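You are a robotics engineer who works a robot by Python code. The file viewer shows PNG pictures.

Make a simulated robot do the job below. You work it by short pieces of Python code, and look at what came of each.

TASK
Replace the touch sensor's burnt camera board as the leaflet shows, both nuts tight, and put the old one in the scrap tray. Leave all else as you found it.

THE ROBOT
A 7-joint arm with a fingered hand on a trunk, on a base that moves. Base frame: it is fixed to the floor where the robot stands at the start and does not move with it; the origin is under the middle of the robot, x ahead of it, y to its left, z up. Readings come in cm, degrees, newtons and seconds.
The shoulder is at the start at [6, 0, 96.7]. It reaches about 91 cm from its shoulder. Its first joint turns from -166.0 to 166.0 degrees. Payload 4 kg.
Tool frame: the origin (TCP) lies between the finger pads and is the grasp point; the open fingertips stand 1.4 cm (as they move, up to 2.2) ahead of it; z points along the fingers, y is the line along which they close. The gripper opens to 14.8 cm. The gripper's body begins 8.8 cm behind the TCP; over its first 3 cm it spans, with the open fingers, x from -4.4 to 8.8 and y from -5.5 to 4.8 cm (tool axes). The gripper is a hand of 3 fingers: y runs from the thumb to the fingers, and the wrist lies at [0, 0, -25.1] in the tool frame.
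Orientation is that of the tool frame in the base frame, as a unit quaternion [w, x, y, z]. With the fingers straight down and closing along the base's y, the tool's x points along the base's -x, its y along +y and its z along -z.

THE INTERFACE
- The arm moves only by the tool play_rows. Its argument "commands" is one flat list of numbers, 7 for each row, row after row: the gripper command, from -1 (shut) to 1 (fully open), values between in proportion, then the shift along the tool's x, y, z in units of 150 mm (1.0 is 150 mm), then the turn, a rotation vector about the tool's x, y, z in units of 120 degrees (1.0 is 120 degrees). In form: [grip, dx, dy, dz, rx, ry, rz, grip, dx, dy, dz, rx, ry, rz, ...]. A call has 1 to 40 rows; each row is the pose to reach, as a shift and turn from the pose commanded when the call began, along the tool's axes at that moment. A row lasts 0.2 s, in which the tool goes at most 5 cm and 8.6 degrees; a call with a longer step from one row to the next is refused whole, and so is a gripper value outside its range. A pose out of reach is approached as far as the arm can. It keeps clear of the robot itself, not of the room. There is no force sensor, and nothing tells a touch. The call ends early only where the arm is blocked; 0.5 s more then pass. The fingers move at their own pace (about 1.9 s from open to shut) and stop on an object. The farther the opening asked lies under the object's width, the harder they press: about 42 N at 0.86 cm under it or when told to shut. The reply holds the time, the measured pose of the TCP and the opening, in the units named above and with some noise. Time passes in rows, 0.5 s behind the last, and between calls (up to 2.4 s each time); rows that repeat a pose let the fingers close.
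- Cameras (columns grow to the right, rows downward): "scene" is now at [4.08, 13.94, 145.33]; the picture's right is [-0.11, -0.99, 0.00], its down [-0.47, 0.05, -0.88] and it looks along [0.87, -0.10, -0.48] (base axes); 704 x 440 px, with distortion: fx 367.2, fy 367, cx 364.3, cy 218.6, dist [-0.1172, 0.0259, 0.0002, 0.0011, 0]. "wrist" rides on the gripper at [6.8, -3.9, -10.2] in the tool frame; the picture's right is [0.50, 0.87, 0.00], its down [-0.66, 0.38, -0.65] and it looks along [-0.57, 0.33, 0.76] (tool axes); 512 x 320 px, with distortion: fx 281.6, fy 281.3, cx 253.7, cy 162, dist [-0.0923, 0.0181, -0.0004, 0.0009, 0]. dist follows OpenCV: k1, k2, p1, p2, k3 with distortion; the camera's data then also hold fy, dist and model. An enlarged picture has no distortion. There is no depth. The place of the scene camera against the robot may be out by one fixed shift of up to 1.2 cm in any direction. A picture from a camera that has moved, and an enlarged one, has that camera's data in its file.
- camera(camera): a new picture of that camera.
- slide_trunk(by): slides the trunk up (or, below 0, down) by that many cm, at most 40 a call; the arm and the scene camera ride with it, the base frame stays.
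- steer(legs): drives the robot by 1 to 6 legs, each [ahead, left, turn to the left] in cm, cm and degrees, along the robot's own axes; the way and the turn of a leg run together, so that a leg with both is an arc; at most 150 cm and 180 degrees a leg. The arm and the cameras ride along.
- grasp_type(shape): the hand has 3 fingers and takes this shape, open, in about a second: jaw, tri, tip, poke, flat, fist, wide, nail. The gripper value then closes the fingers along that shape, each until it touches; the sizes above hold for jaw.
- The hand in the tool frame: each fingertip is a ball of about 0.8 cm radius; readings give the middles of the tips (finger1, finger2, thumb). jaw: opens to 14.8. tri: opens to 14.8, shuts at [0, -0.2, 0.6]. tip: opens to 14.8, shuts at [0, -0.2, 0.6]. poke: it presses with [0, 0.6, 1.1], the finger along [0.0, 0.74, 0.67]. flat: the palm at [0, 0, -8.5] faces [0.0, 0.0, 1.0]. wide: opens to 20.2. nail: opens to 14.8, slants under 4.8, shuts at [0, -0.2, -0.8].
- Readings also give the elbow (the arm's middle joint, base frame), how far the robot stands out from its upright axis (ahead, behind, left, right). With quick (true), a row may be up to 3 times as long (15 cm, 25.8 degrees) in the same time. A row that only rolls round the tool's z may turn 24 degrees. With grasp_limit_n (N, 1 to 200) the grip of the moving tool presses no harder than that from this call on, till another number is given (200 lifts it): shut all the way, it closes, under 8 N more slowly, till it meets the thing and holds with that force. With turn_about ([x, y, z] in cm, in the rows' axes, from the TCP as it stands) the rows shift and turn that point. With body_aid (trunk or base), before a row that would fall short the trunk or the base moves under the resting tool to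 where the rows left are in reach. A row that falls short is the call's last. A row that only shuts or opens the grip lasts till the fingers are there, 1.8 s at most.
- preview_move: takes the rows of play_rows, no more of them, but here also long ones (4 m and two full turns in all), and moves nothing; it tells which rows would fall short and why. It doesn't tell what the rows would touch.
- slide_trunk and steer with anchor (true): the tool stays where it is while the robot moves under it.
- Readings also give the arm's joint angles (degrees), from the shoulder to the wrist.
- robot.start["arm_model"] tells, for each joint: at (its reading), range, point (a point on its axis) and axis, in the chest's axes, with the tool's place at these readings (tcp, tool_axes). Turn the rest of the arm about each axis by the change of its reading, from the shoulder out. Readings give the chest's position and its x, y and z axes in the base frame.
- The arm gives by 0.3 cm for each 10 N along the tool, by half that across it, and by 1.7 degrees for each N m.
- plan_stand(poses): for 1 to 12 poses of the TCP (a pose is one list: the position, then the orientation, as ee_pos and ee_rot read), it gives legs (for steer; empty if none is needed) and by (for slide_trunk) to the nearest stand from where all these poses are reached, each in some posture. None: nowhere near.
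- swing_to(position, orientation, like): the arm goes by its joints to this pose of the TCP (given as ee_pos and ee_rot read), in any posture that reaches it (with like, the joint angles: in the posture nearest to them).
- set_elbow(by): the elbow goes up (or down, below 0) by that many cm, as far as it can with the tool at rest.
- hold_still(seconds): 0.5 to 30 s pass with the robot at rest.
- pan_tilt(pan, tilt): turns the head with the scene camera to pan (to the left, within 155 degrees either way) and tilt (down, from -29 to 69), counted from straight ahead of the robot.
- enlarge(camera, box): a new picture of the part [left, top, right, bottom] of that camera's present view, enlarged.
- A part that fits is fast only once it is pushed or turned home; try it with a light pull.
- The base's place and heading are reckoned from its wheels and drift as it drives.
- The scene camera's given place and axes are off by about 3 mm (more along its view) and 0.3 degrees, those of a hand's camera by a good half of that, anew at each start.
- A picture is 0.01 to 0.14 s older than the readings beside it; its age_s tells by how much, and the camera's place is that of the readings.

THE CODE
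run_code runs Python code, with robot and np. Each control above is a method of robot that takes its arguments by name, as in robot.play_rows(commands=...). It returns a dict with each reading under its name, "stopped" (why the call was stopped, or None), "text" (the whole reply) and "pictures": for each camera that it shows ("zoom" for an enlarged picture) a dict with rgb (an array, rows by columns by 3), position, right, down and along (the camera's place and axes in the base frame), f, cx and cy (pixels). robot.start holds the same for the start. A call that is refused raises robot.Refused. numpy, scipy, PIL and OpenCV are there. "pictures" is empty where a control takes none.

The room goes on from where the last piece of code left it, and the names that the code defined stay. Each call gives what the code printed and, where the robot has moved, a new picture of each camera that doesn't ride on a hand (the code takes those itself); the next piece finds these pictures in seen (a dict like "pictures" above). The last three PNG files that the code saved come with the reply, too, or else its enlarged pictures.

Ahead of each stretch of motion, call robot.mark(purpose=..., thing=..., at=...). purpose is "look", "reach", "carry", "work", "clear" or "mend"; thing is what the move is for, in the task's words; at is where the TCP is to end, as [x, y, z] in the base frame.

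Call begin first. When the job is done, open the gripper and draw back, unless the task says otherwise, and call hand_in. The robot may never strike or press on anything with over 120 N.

Request:
begin()

```text
The code runs in /workdir/runs/start0.
time_s: 0.0
ee_pos: [20.98, -25.65, 97.4]
ee_rot: [-0.001, 0.001, 1.0, 0.0]
grip_width: 14.79
shape: jaw
fingertips: [[7.19, 4.14, 0.55], [-7.07, 4.09, 0.61], [-0.05, -8.14, 0.54]]
joint angles: [20.6, -11.5, -33.9, 120.1, -6.8, 69.7, -141.6]
elbow: [1.81, -0.49, 130.6]
trunk travel left (down, up): [-40.2, 18.8]
robot x, y, heading: [-0.14, -0.3, -0.1]
stands out: [29.3, 28.5, 32.6, 34.7]
chest position: [-0.08, -0.17, 96.68]
chest axes: [[1.0, 0.0, 0.0], [0.0, 1.0, 0.0], [0.0, 0.0, 1.0]]
head pan, tilt: [-6.5, 28.6]
at 0 s; pictures: scene
```

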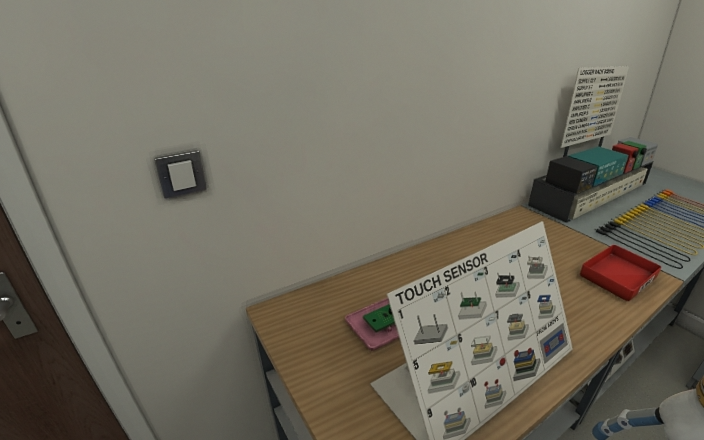

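```python
import json
from PIL import Image
print({k:v for k,v in robot.start.items() if k not in('pictures',)})
def save(p,name,scale=1):
    im=Image.fromarray(p['rgb'])
    if scale!=1: im=im.resize((int(im.width*scale),int(im.height*scale)),Image.LANCZOS)
    im.save(name)
r=robot.enlarge(camera='scene',box=[370,215,590,440])
print(r['text']); print({k:v for k,v in r['pictures']['zoom'].items() if k!='rgb'}, r['pictures']['zoom']['rgb'].shape)
save(r['pictures']['zoom'],'a.png')
r=robot.camera(camera='wrist')
print({k:v for k,v in r['pictures']['wrist'].items() if k!='rgb'})
save(r['pictures']['wrist'],'b.png')
```

```text
{'stopped': None, 'text': 'time_s: 0.0\nee_pos: [20.98, -25.65, 97.4]\nee_rot: [-0.001, 0.001, 1.0, 0.0]\ngrip_width: 14.79\nshape: jaw\nfingertips: [[7.19, 4.14, 0.55], [-7.07, 4.09, 0.61], [-0.05, -8.14, 0.54]]\njoint angles: [20.6, -11.5, -33.9, 120.1, -6.8, 69.7, -141.6]\nelbow: [1.81, -0.49, 130.6]\ntrunk travel left (down, up): [-40.2, 18.8]\nrobot x, y, heading: [-0.14, -0.3, -0.1]\nstands out: [29.3, 28.5, 32.6, 34.7]\nchest position: [-0.08, -0.17, 96.68]\nchest axes: [[1.0, 0.0, 0.0], [0.0, 1.0, 0.0], [0.0, 0.0, 1.0]]\nhead pan, tilt: [-6.5, 28.6]', 'time_s': 0.0, 'ee_pos': [20.98, -25.65, 97.4], 'ee_rot': [-0.001, 0.001, 1.0, 0.0], 'grip_width': 14.79, 'shape': 'jaw', 'fingertips': [[7.19, 4.14, 0.55], [-7.07, 4.09, 0.61], [-0.05, -8.14, 0.54]], 'joint angles': [20.6, -11.5, -33.9, 120.1, -6.8, 69.7, -141.6], 'elbow': [1.81, -0.49, 130.6], 'trunk travel left (down, up)': [-40.2, 18.8], 'robot x, y, heading': [-0.14, -0.3, -0.1], 'stands out': [29.3, 28.5, 32.6, 34.7], 'chest position': [-0.08, -0.17, 96.68], 'chest axes': [[1.0, 0.0, 0.0], [0.0, 1.0, 0.0], [0.0, 0.0, 1.0]], 'head pan, tilt': [-6.5, 28.6], 'arm_model': {'at': [20.63, -11.54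, -33.94, 120.06, -6.84, 69.69, -141.65], 'range': [[-164.0, 164.0], [-84.0, 118.0], [-147.0, 147.0], [2.0, 147.0], [-164.0, 164.0], [-115.0, 115.0], [-172.0, 172.0]], 'point': [[6.0, 0.0, -16.17], [6.0, 0.0, 0.02], [4.11, 0.71, 9.91], [1.76, -0.58, 33.61], [8.22, -9.45, 33.41], [21.02, -25.62, 25.78], [21.02, -25.63, 18.78]], 'axis': [[0.0, 0.0, -1.0], [0.3524, 0.9358, 0.0], [-0.1872, 0.0705, 0.9798], [0.8043, 0.5836, 0.1117], [0.5819, -0.7355, -0.3471], [0.7842, 0.6205, -0.0001], [0.0, -0.0001, -1.0]], 'slides': [False, False, False, False, False, False, False], 'tcp': [21.02, -25.63, 0.71], 'tool_axes': [[-1.0, 0.0, 0.0], [0.0, 1.0, -0.0001], [0.0, -0.0001, -1.0]]}}
1.80 times; it has an f, cx and cy of its own
{'position': array([  4.08,  13.94, 145.33]), 'right': array([-0.1135, -0.9935,  0.    ]), 'down': array([-0.475 ,  0.0542, -0.8783]), 'along': array([ 0.8726, -0.0997, -0.4781]), 'f': 662.4, 'cx': 125.6, 'cy': 6.8, 'age_s': 0.035} (442, 704, 3)
{'position': array([ 14.42, -29.64, 107.55]), 'right': array([-5.001e-01,  8.660e-01, -3.000e-04]), 'down': array([0.6546, 0.3782, 0.6546]), 'along': array([ 0.5671,  0.3272, -0.756 ]), 'f': 281.6, 'cx': 253.7, 'cy': 162.0, 'fy': 281.3, 'dist': array([-0.0923,  0.0181, -0.0004,  0.0009,  0.    ]), 'model': 'radial', 'age_s': 0.04}
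at 0 s; pictures: a.png, b.png
```

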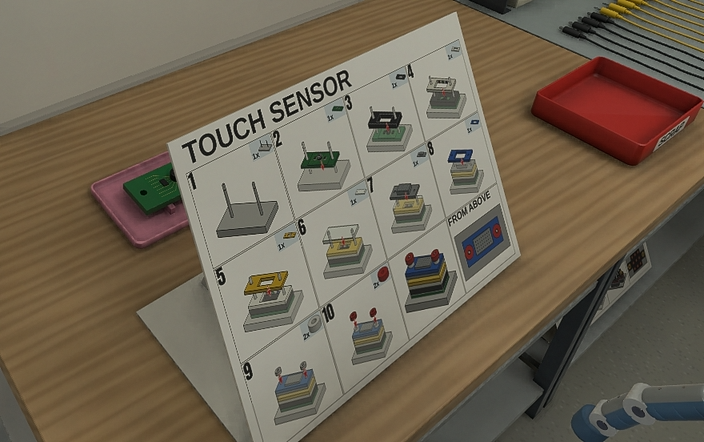

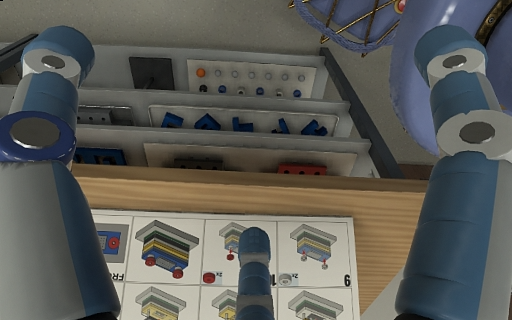

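```python
def zoom(box,name,cam='scene',scale=1):
    r=robot.enlarge(camera=cam,box=box); p=r['pictures']['zoom']; save(p,name,scale); return p
z1=zoom([390,270,500,350],'a.png',scale=1.5)
z2=zoom([470,235,580,325],'b.png',scale=1.5)
z3=zoom([405,330,515,440],'c.png',scale=1.5)
```

```text
at 0 s; pictures: a.png, b.png, c.png
```

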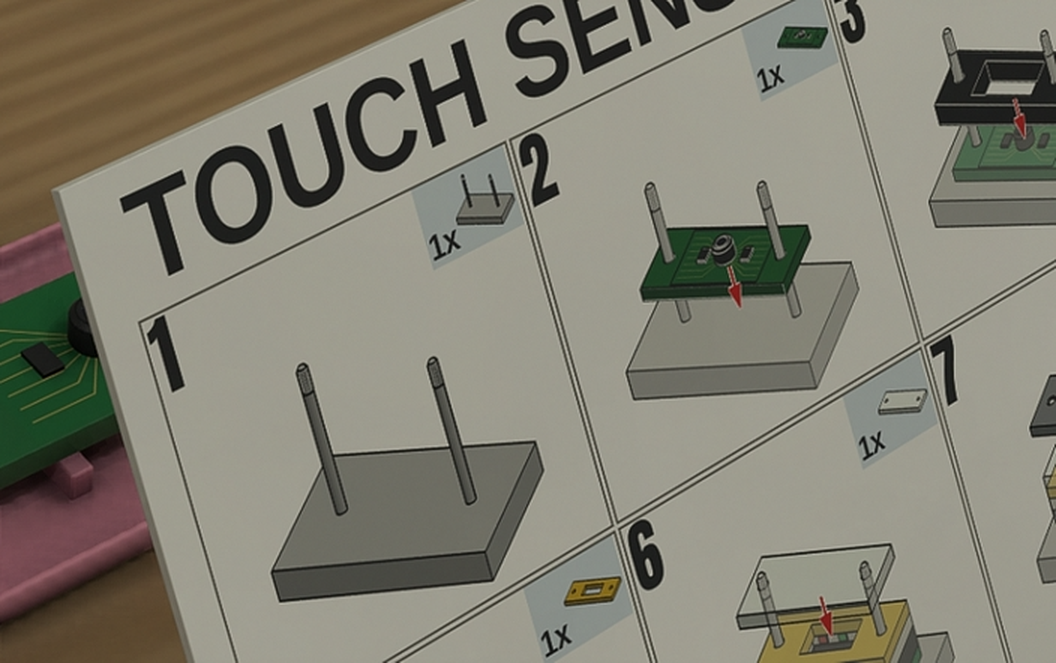

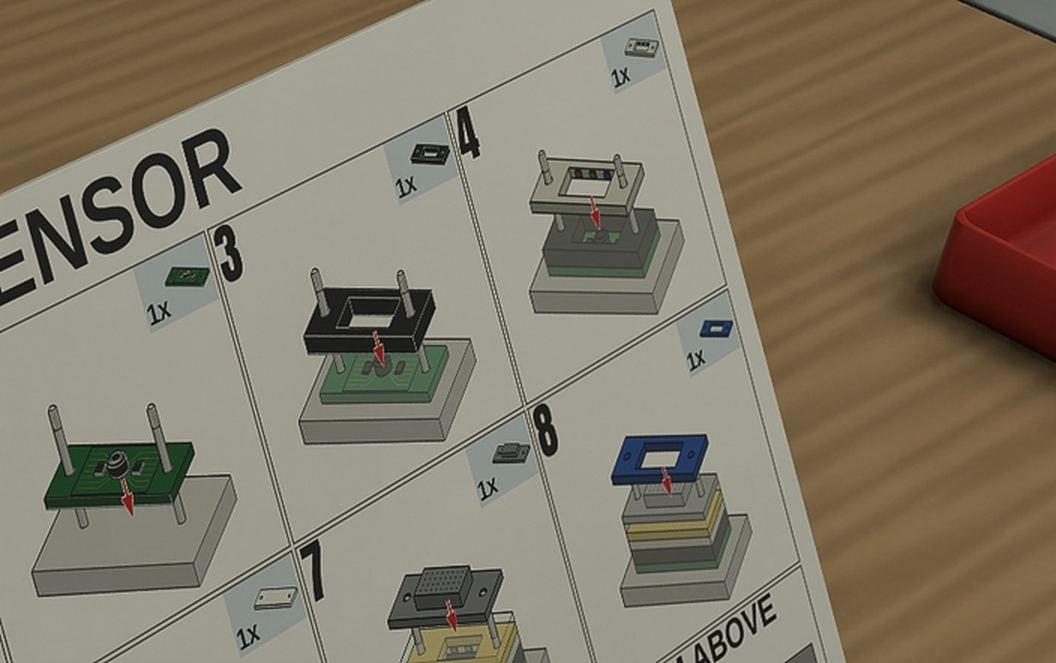

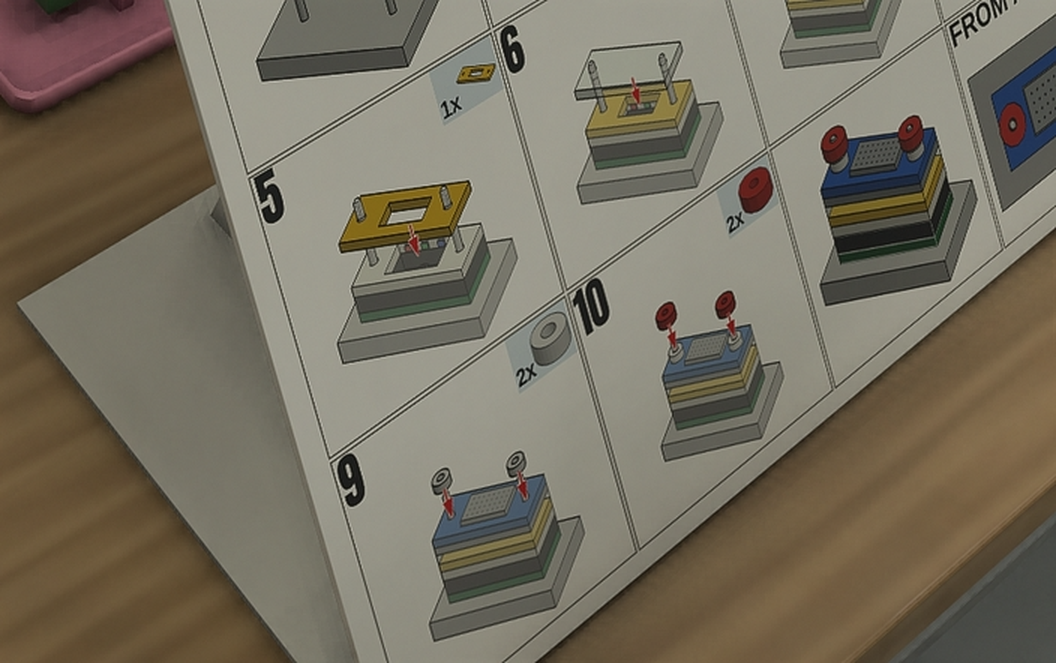

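```python
z1=zoom([500,300,580,390],'a.png',scale=1.5)
z2=zoom([330,280,430,370],'b.png',scale=1.5)
z3=zoom([520,50,704,310],'c.png',scale=1.5)
```

```text
at 0 s; pictures: a.png, b.png, c.png
```

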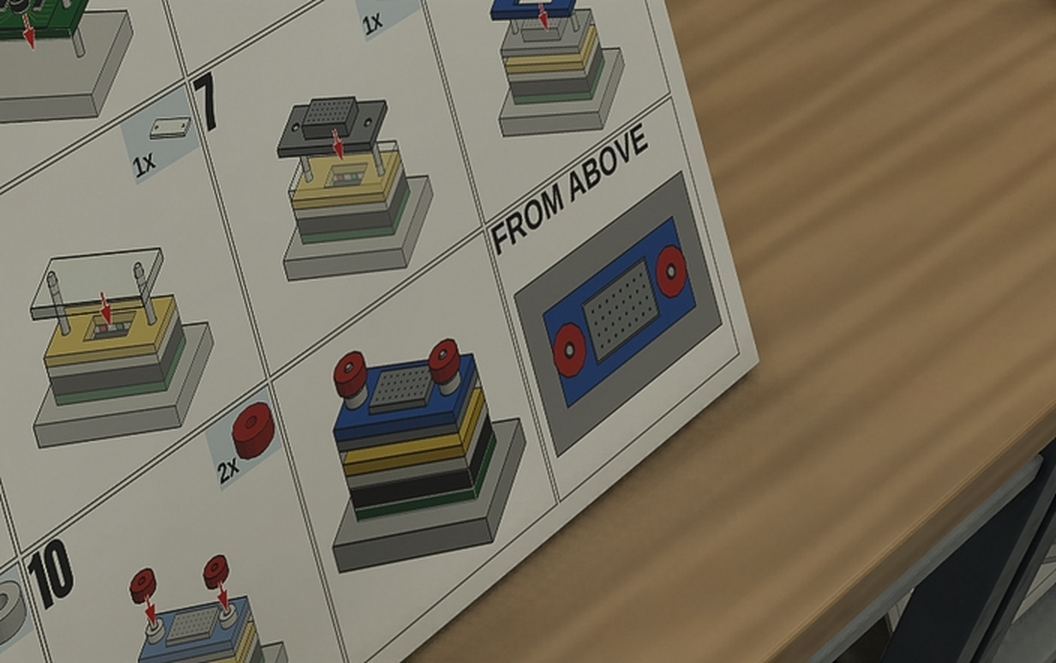

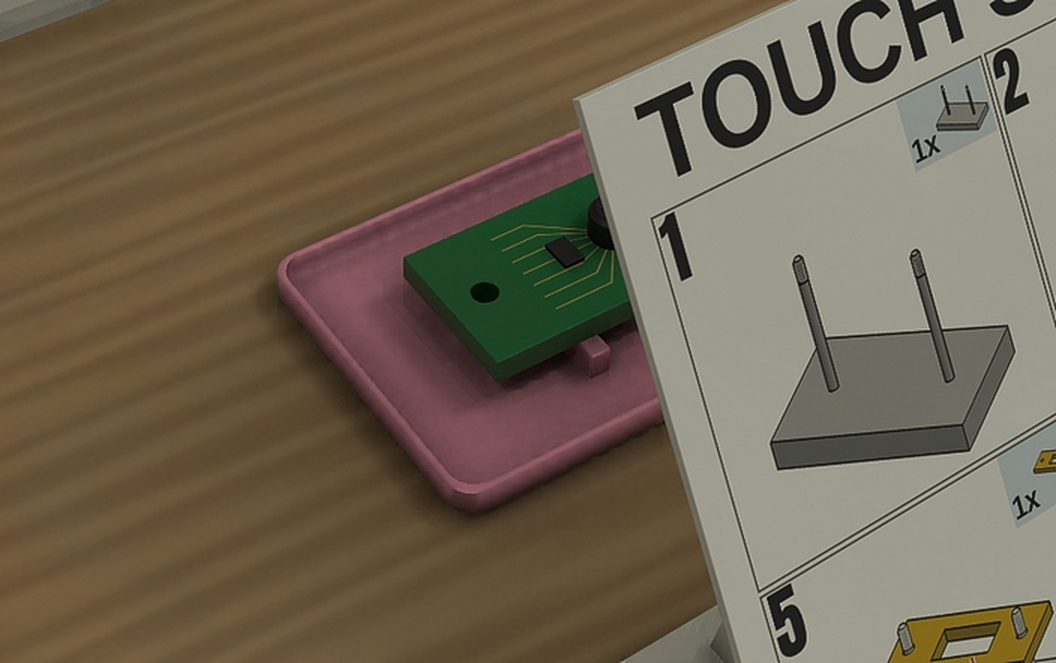

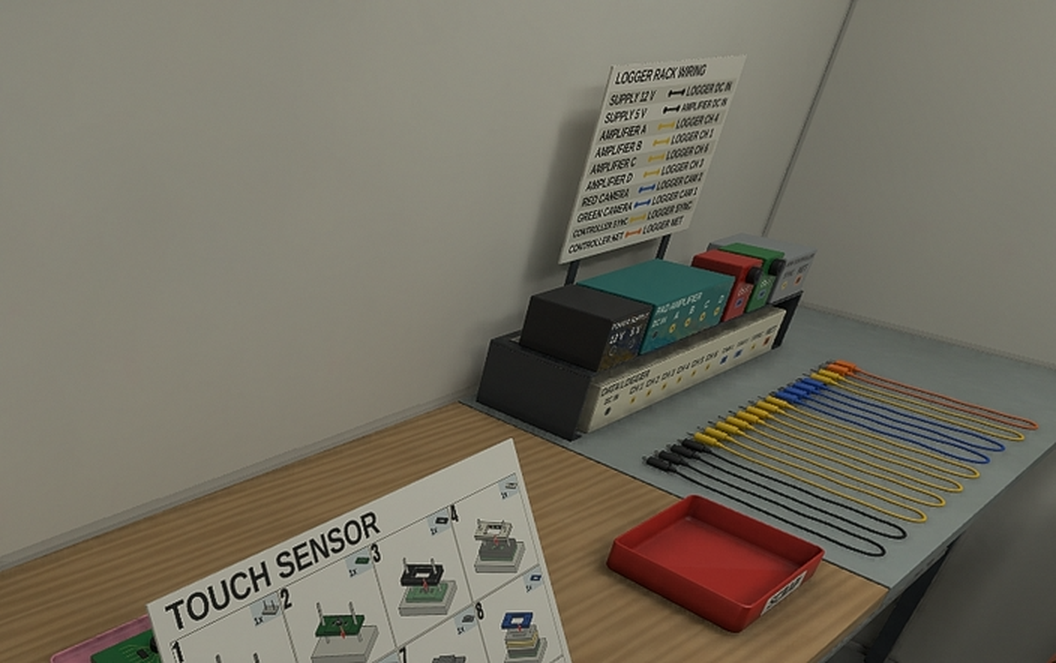

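```python
import cv2
from scipy.spatial.transform import Rotation as Rot
def ray(p,u,v):
    f=p['f']; fy=p.get('fy',f)
    if p.get('dist') is not None:
        K=np.array([[f,0,p['cx']],[0,fy,p['cy']],[0,0,1.]])
        x,y=cv2.undistortPointsIter(np.array([[[u,v]]],float),K,np.array(p['dist'],float),None,None,(3,100,1e-9))[0,0]
    else: x,y=(u-p['cx'])/f,(v-p['cy'])/fy
    d=np.array(p['along'])+x*np.array(p['right'])+y*np.array(p['down'])
    return np.array(p['position'],float),d/np.linalg.norm(d)
def onz(p,u,v,z):
    o,d=ray(p,u,v); return o+d*(z-o[2])/d[2]
def proj(p,X):
    X=np.atleast_2d(X)-np.array(p['position'])
    c=np.stack([X@p['right'],X@p['down'],X@p['along']],1)
    x,y=c[:,0]/c[:,2],c[:,1]/c[:,2]
    if p.get('dist') is not None:
        k1,k2,p1,p2,k3=p['dist']; r2=x*x+y*y; s=1+k1*r2+k2*r2*r2+k3*r2**3
        x,y=x*s+2*p1*x*y+p2*(r2+2*x*x), y*s+p1*(r2+2*y*y)+2*p2*x*y
    return np.stack([p['f']*x+p['cx'],p.get('fy',p['f'])*y+p['cy']],1)
def tri(*rs):
    A=np.zeros((3,3));b=np.zeros(3)
    for o,d in rs:
        M=np.eye(3)-np.outer(d,d);A+=M;b+=M@o
    X=np.linalg.solve(A,b)
    return X,[round(float(np.linalg.norm(np.cross(X-o,d))),3) for o,d in rs]
np.set_printoptions(precision=2,suppress=True,linewidth=160)
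S0=robot.camera(camera='scene')['pictures']['scene']
W0=robot.camera(camera='wrist')['pictures']['wrist']
save(S0,'a.png',2); save(W0,'b.png',2)
zw=zoom([230,170,430,320],'c.png','wrist',1.5)
print({k:v for k,v in S0.items() if k!='rgb'})
```

```text
{'position': array([  4.08,  13.94, 145.33]), 'right': array([-0.11, -0.99,  0.  ]), 'down': array([-0.47,  0.05, -0.88]), 'along': array([ 0.87, -0.1 , -0.48]), 'f': 367.2, 'cx': 364.3, 'cy': 218.6, 'fy': 367.0, 'dist': array([-0.12,  0.03,  0.  ,  0.  ,  0.  ]), 'model': 'radial', 'age_s': 0.035}
at 0 s; pictures: a.png, b.png, c.png
```

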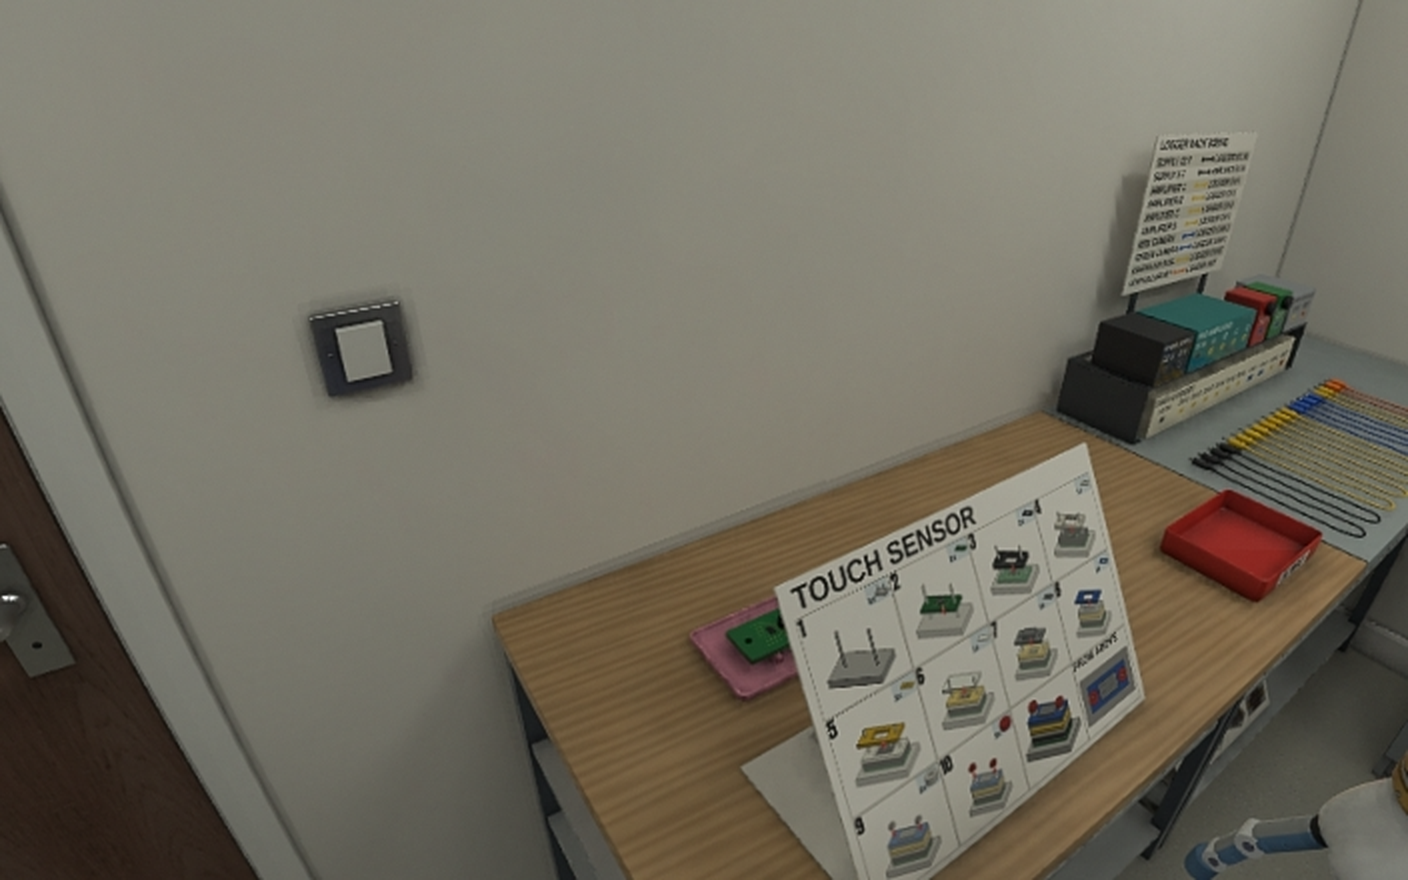

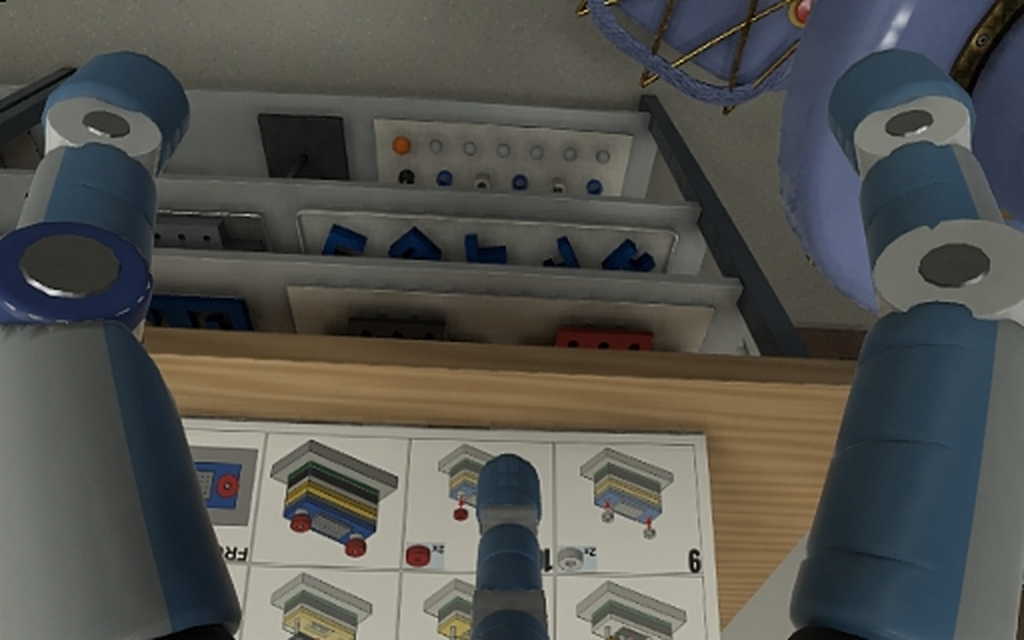

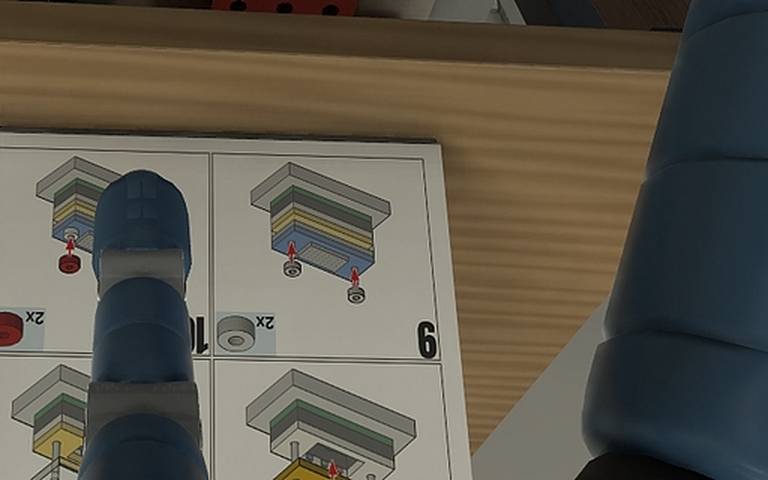

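```python
z3=robot.enlarge(camera='scene',box=[405,330,515,440])['pictures']['zoom']
for a,b in [((637,551),(553,443)),((835,388),(410,439)),((567,292),(555,568)),((767,150),(403,566)),((1002,246),(265,433))]:
    print(tri(ray(z3,a[0]/1.5,a[1]/1.5),ray(W0,b[0]/2,b[1]/2)))
for z in (72,75,78):
  print(z)
  for n,(u,v) in dict(backleft=(494,616),backright=(1043,411),frontright=(1368,562),leftedge=(627,870),frontedge=(1020,879),pinkA=(690,632),pinkB=(742,697),scrap=(1245,560),leafBR=(1144,699),foot=(742,768)).items():
    print(n,onz(S0,u/2,v/2,z))
```

```text
(array([ 39.51, -11.04,  83.47]), [0.655, 0.655])
(array([ 43.77, -19.83,  83.81]), [0.556, 0.556])
(array([43.3 , -9.16, 90.63]), [0.337, 0.337])
(array([ 47.65, -17.88,  90.83]), [0.342, 0.342])
(array([ 48.26, -28.59,  83.9 ]), [0.515, 0.515])
72
backleft [87.45 38.97 72.  ]
backright [142.23 -74.13  72.  ]
frontright [  81.46 -104.31   72.  ]
leftedge [47.   19.53 72.  ]
frontedge [ 40.85 -20.14  72.  ]
pinkA [81.35 10.6  72.  ]
pinkB [68.76  4.84 72.  ]
scrap [ 85.46 -82.19  72.  ]
leafBR [ 60.97 -46.92  72.  ]
foot [58.14  6.22 72.  ]
75
backleft [84.04 37.94 75.  ]
backright [136.58 -70.53  75.  ]
frontright [ 78.3  -99.47  75.  ]
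leftedge [45.24 19.31 75.  ]
frontedge [ 39.34 -18.74  75.  ]
pinkA [78.18 10.74 75.  ]
pinkB [66.11  5.21 75.  ]
scrap [ 82.13 -78.26  75.  ]
leafBR [ 58.64 -44.43  75.  ]
foot [55.93  6.54 75.  ]
78
backleft [80.63 36.92 78.  ]
backright [130.93 -66.93  78.  ]
frontright [ 75.13 -94.63  78.  ]
leftedge [43.49 19.08 78.  ]
frontedge [ 37.84 -17.35  78.  ]
pinkA [75.02 10.88 78.  ]
pinkB [63.47  5.58 78.  ]
scrap [ 78.8  -74.33  78.  ]
leafBR [ 56.32 -41.94  78.  ]
foot [53.71  6.85 78.  ]
at 0 s; pictures: 013_zoom.png
```

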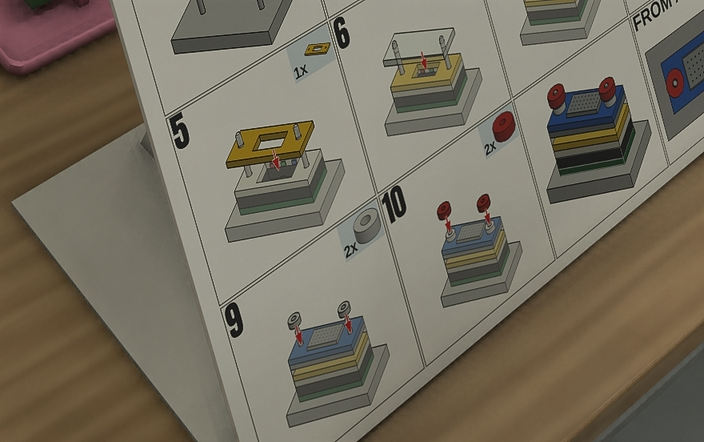

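```python
robot.mark(purpose='look',thing='touch sensor and the way along the desk',at=[21,-25.6,97.4])
r=robot.pan_tilt(pan=-60,tilt=48)
print(r['text'])
S1=robot.camera(camera='scene')['pictures']['scene']; save(S1,'a.png',2)
```

```text
time_s: 1.6
ee_pos: [20.98, -25.65, 97.4]
ee_rot: [-0.001, 0.001, 1.0, 0.0]
grip_width: 14.79
shape: jaw
fingertips: [[7.19, 4.14, 0.55], [-7.07, 4.09, 0.61], [-0.05, -8.14, 0.54]]
joint angles: [20.6, -11.5, -33.9, 120.1, -6.8, 69.7, -141.6]
elbow: [1.81, -0.49, 130.6]
trunk travel left (down, up): [-40.2, 18.8]
robot x, y, heading: [-0.14, -0.3, -0.1]
stands out: [29.3, 28.5, 33.5, 34.7]
chest position: [-0.08, -0.17, 96.68]
chest axes: [[1.0, 0.0, 0.0], [0.0, 1.0, 0.0], [0.0, 0.0, 1.0]]
head pan, tilt: [-60.1, 48.0]
at 2 s; pictures: scene, a.png
```

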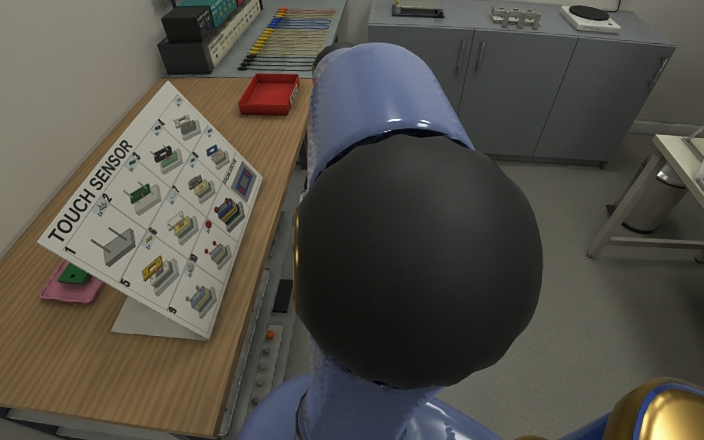

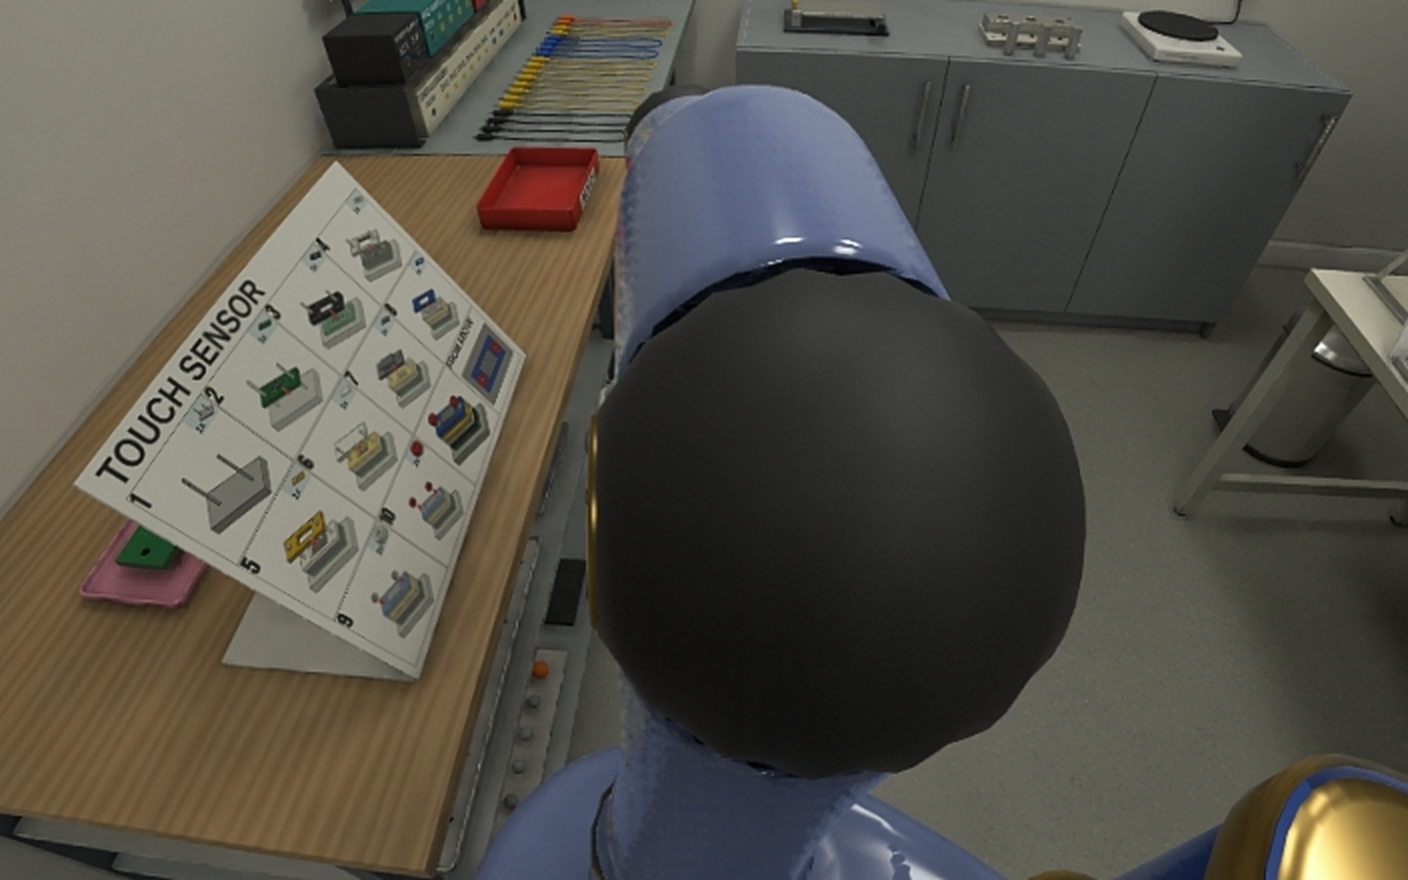

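```python
print({k:v for k,v in S1.items() if k!='rgb'})
P=dict(leafBL=(418,681),leafBR=(526,356),foot=(222,663),deskFL=(432,872),deskFR=(626,157),deskBR=(322,156),pink1=(82,597),pink2=(183,606),scr1=(480,229),scr2=(573,232),front=(560,420))
for k,(u,v) in P.items(): print(k,onz(S1,u/2,v/2,82))
print('TL',tri(ray(S1,75/2,484/2),ray(S0,776/2,586/2)))
print('TR',tri(ray(S1,336/2,162/2),ray(S0,1086/2,443/2)))
print('BR',tri(ray(S1,526/2,356/2),ray(S0,1144/2,699/2)))
print('BL',tri(ray(S1,418/2,681/2),ray(W0,706/2,434/2)))
for k,(u,v) in dict(cab1=(970,322),cab2=(1210,337),leg=(1181,516),bin=(1270,465)).items(): print(k,onz(S1,u/2,v/2,0))
zoom([360,0,680,60],'a.png'); zoom([620,110,704,230],'b.png'); zoom([20,220,160,360],'c.png',scale=1.5);
```

```text
{'position': array([ -1.67,   7.57, 142.1 ]), 'right': array([-0.87, -0.5 ,  0.  ]), 'down': array([-0.37,  0.64, -0.67]), 'along': array([ 0.33, -0.58, -0.74]), 'f': 367.2, 'cx': 364.3, 'cy': 218.6, 'fy': 367.0, 'dist': array([-0.12,  0.03,  0.  ,  0.  ,  0.  ]), 'model': 'radial', 'age_s': 0.019}
leafBL [34.52 -1.01 82.  ]
leafBR [ 53.81 -38.47  82.  ]
foot [51.52  7.72 82.  ]
deskFL [22.73  9.7  82.  ]
deskFR [ 73.25 -86.9   82.  ]
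deskBR [124.51 -62.13  82.  ]
pink1 [70.63 11.6  82.  ]
pink2 [60.21  6.22 82.  ]
scr1 [ 79.58 -57.38  82.  ]
scr2 [ 66.26 -63.52  82.  ]
front [ 43.17 -32.01  82.  ]
TL (array([ 45.38,   5.73, 109.99]), [0.022, 0.022])
TR (array([ 63.09, -29.35, 110.08]), [0.007, 0.007])
BR (array([ 50.45, -35.67,  85.6 ]), [0.034, 0.034])
BL (array([34.83, -1.06, 82.25]), [0.407, 0.407])
cab1 [  21.54 -181.76    0.  ]
cab2 [ -47.84 -215.57    0.  ]
leg [ -47.77 -136.28    0.  ]
bin [ -68.15 -166.74    0.  ]
at 2 s; pictures: a.png, b.png, c.png
```

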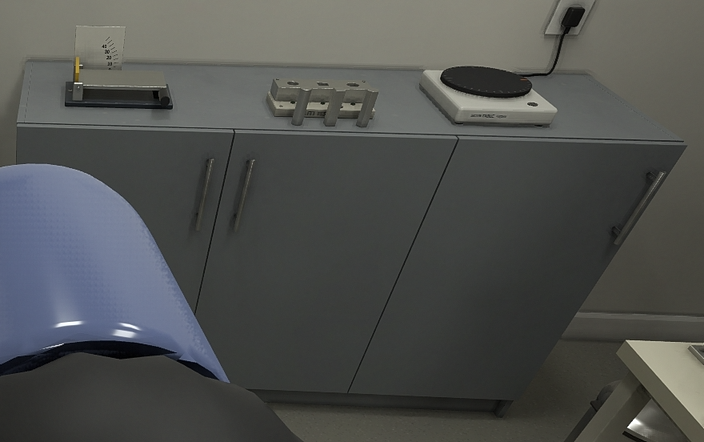

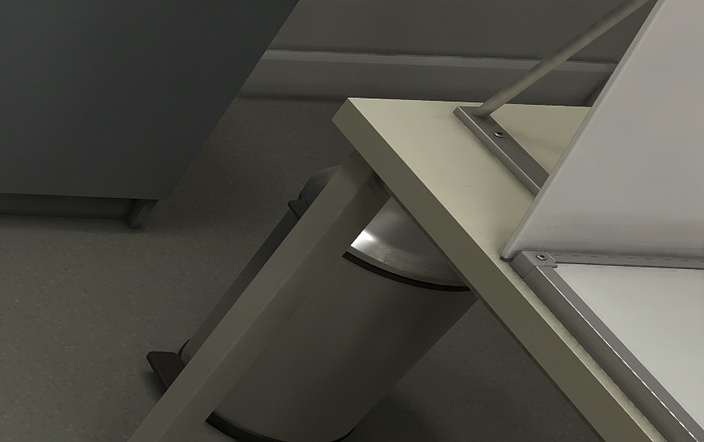

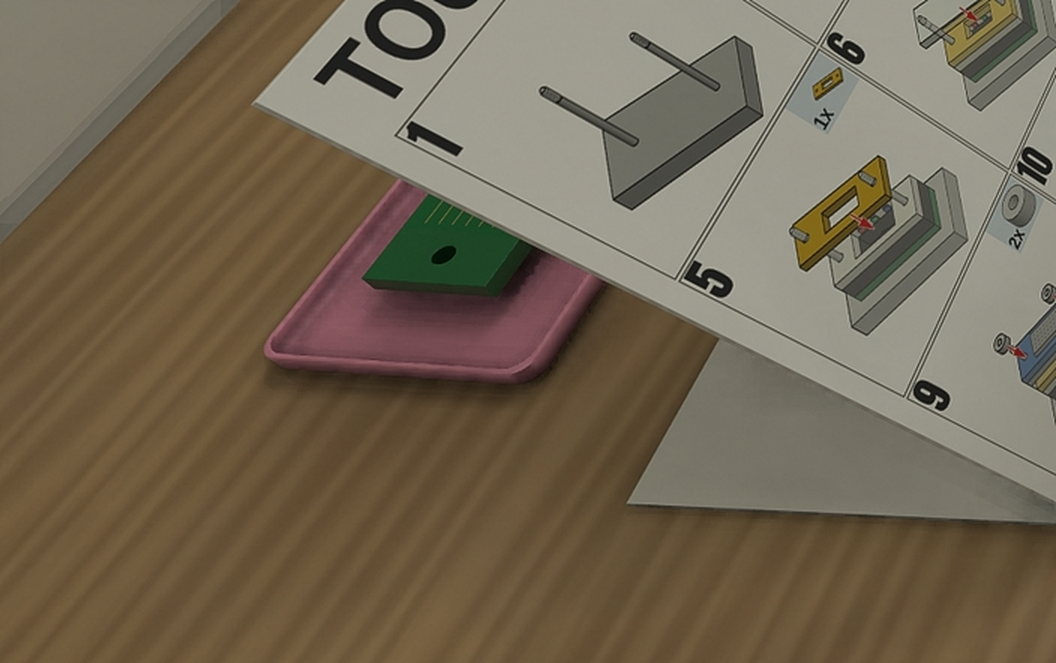

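```python
a=np.radians(27); N=np.array([np.cos(a),np.sin(a),0]); U=np.array([np.sin(a),-np.cos(a),0])
def un(X): return np.array([X@U,X@N,X[2]])
for z in (0,10,20):
  for k,(u,v) in dict(leg=(648,97),shelfL=(200,92),base1=(588,15),base2=(650,80),base3=(730,105)).items(): print(z,k,un(onz(W0,u/2,v/2,z)),onz(W0,u/2,v/2,z))
for k,(u,v) in P.items(): print(k,un(onz(S1,u/2,v/2,82)))
zoom([250,0,460,130],'a.png','wrist');
```

```text
0 leg [ 4.45 33.98  0.  ] [32.29 11.46  0.  ]
0 shelfL [90.29 36.55  0.  ] [ 73.56 -63.85   0.  ]
0 base1 [17.83 20.34  0.  ] [26.22 -6.65  0.  ]
0 base2 [ 4.71 30.79  0.  ] [29.57  9.78  0.  ]
0 base3 [-11.79  34.32   0.  ] [25.23 26.09  0.  ]
10 leg [ 7.1  30.76 10.  ] [30.63  7.64 10.  ]
10 shelfL [84.96 33.1  10.  ] [ 68.06 -60.67  10.  ]
10 base1 [19.23 18.39 10.  ] [25.12 -8.79 10.  ]
10 base2 [ 7.34 27.87 10.  ] [28.16  6.12 10.  ]
10 base3 [-7.63 31.08 10.  ] [24.22 20.91 10.  ]
20 leg [ 9.75 27.55 20.  ] [28.97  3.82 20.  ]
20 shelfL [79.62 29.64 20.  ] [ 62.56 -57.49  20.  ]
20 base1 [20.64 16.45 20.  ] [ 24.02 -10.92  20.  ]
20 base2 [ 9.96 24.95 20.  ] [26.76  2.45 20.  ]
20 base3 [-3.47 27.83 20.  ] [23.22 15.73 20.  ]
leafBL [16.57 30.3  82.  ]
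leafBR [58.71 30.47 82.  ]
foot [16.5  49.41 82.  ]
deskFL [ 1.68 24.66 82.  ]
deskFR [110.68  25.82  82.  ]
deskBR [111.89  82.73  82.  ]
pink1 [21.73 68.2  82.  ]
pink2 [21.79 56.47 82.  ]
scr1 [87.26 44.86 82.  ]
scr2 [86.68 30.2  82.  ]
front [48.12 23.94 82.  ]
at 2 s; pictures: a.png
```

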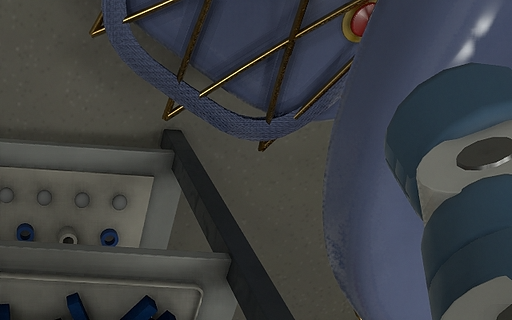

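```python
def leg_to(cur,tgt):
    x,y,h=cur; X,Y,H=tgt; th=np.radians(H-h); m=np.radians(h)+th/2
    D=np.array([X-x,Y-y]); s=np.sinc(th/2/np.pi)
    v=np.array([[np.cos(m),np.sin(m)],[-np.sin(m),np.cos(m)]])@D/s
    return [float(v[0]),float(v[1]),float(H-h)]
T=68*U-5*N
leg=leg_to(r['robot x, y, heading'],(T[0],T[1],27)); print(leg,T)
robot.mark(purpose='reach',thing='touch sensor',at=list(map(float,(68+25.6)*U+16*N+[0,0,97.4])))
r=robot.steer(legs=[leg]); print(r['text'])
r=robot.pan_tilt(pan=10,tilt=48)
S2=robot.camera(camera='scene')['pictures']['scene']; save(S2,'a.png',2)
```

```text
[11.382898865586437, -67.64835488941324, 27.1] [ 26.42 -62.86   0.  ]
time_s: 5.9
ee_pos: [57.92, -76.8, 97.32]
ee_rot: [0.0, -0.24, 0.971, -0.001]
grip_width: 14.79
shape: jaw
fingertips: [[7.19, 4.14, 0.55], [-7.07, 4.09, 0.61], [-0.05, -8.14, 0.54]]
joint angles: [20.6, -11.5, -33.9, 120.1, -6.8, 69.7, -141.6]
elbow: [29.18, -63.39, 130.01]
trunk travel left (down, up): [-40.2, 18.8]
robot x, y, heading: [27.3, -63.98, 27.6]
stands out: [29.3, 31.1, 33.5, 34.7]
chest position: [27.59, -63.83, 96.68]
chest axes: [[0.8848, 0.4661, 0.0], [-0.4661, 0.8848, 0.0002], [0.0001, -0.0001, 1.0]]
head pan, tilt: [-60.1, 48.0]
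at 8 s; pictures: scene, a.png
```

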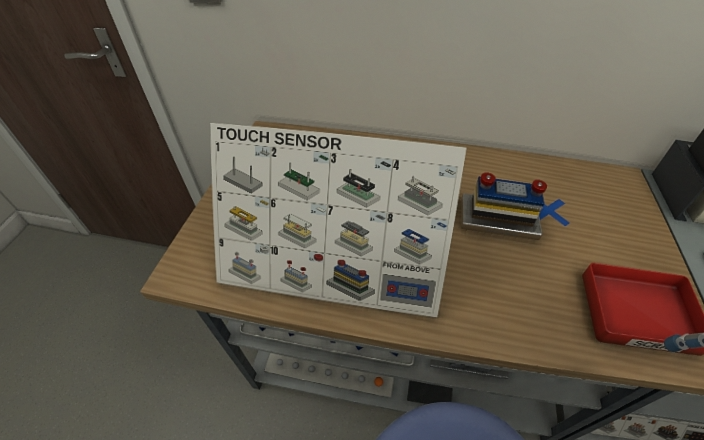

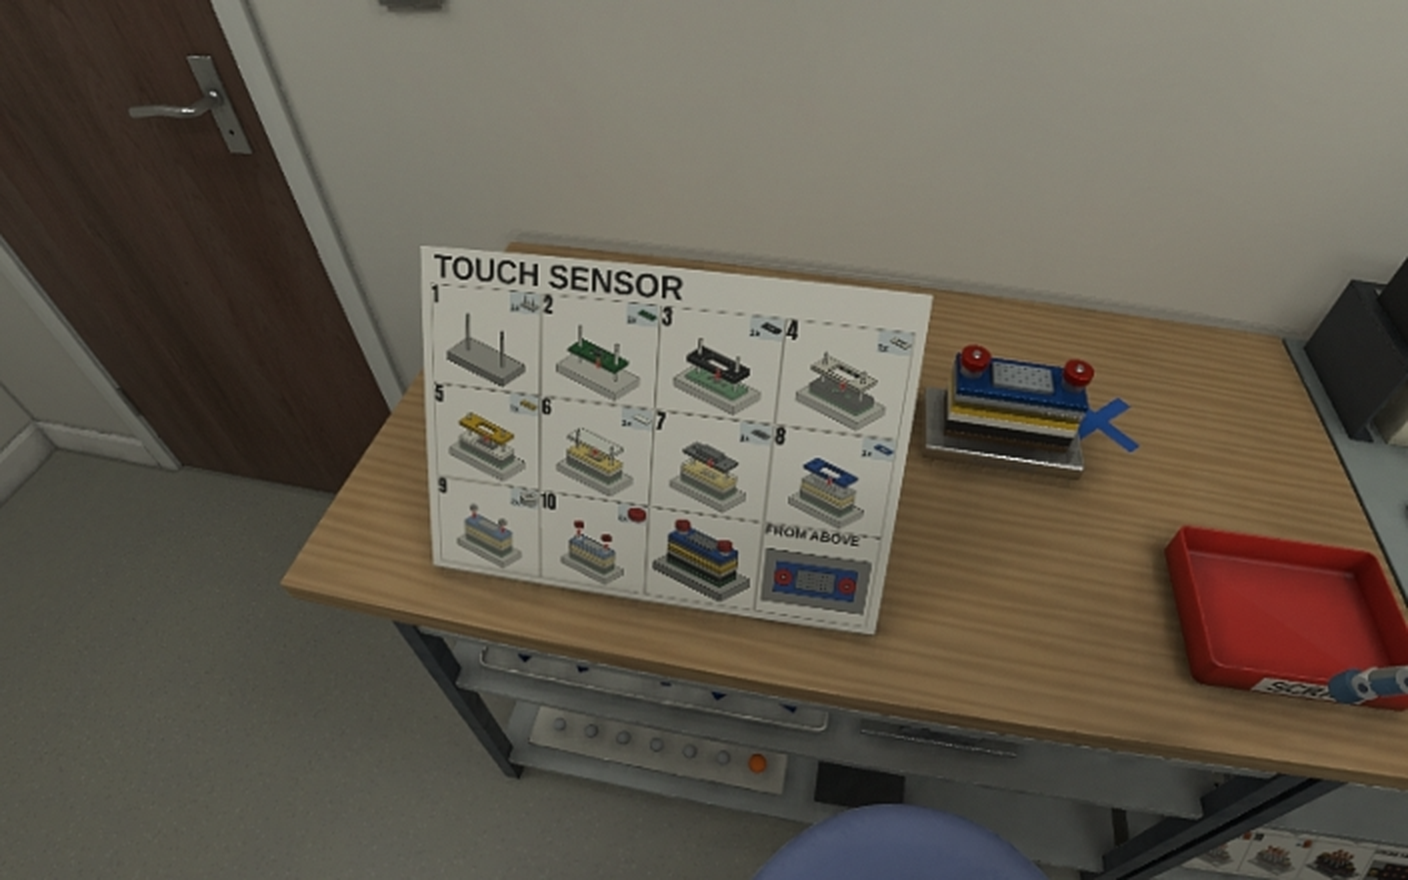

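```python
print({k:v for k,v in S2.items() if k!='rgb'})
Z2=zoom([455,165,580,245],'a.png',scale=2)
zoom([210,135,345,225],'b.png',scale=2);zoom([320,145,460,235],'c.png',scale=2);
```

```text
{'position': array([ 21.91, -47.96, 142.1 ]), 'right': array([ 0.61, -0.79,  0.  ]), 'down': array([-0.59, -0.45, -0.67]), 'along': array([ 0.53,  0.41, -0.74]), 'f': 367.2, 'cx': 364.3, 'cy': 218.6, 'fy': 367.0, 'dist': array([-0.12,  0.03,  0.  ,  0.  ,  0.  ]), 'model': 'radial', 'age_s': 0.022}
at 8 s; pictures: a.png, b.png, c.png
```

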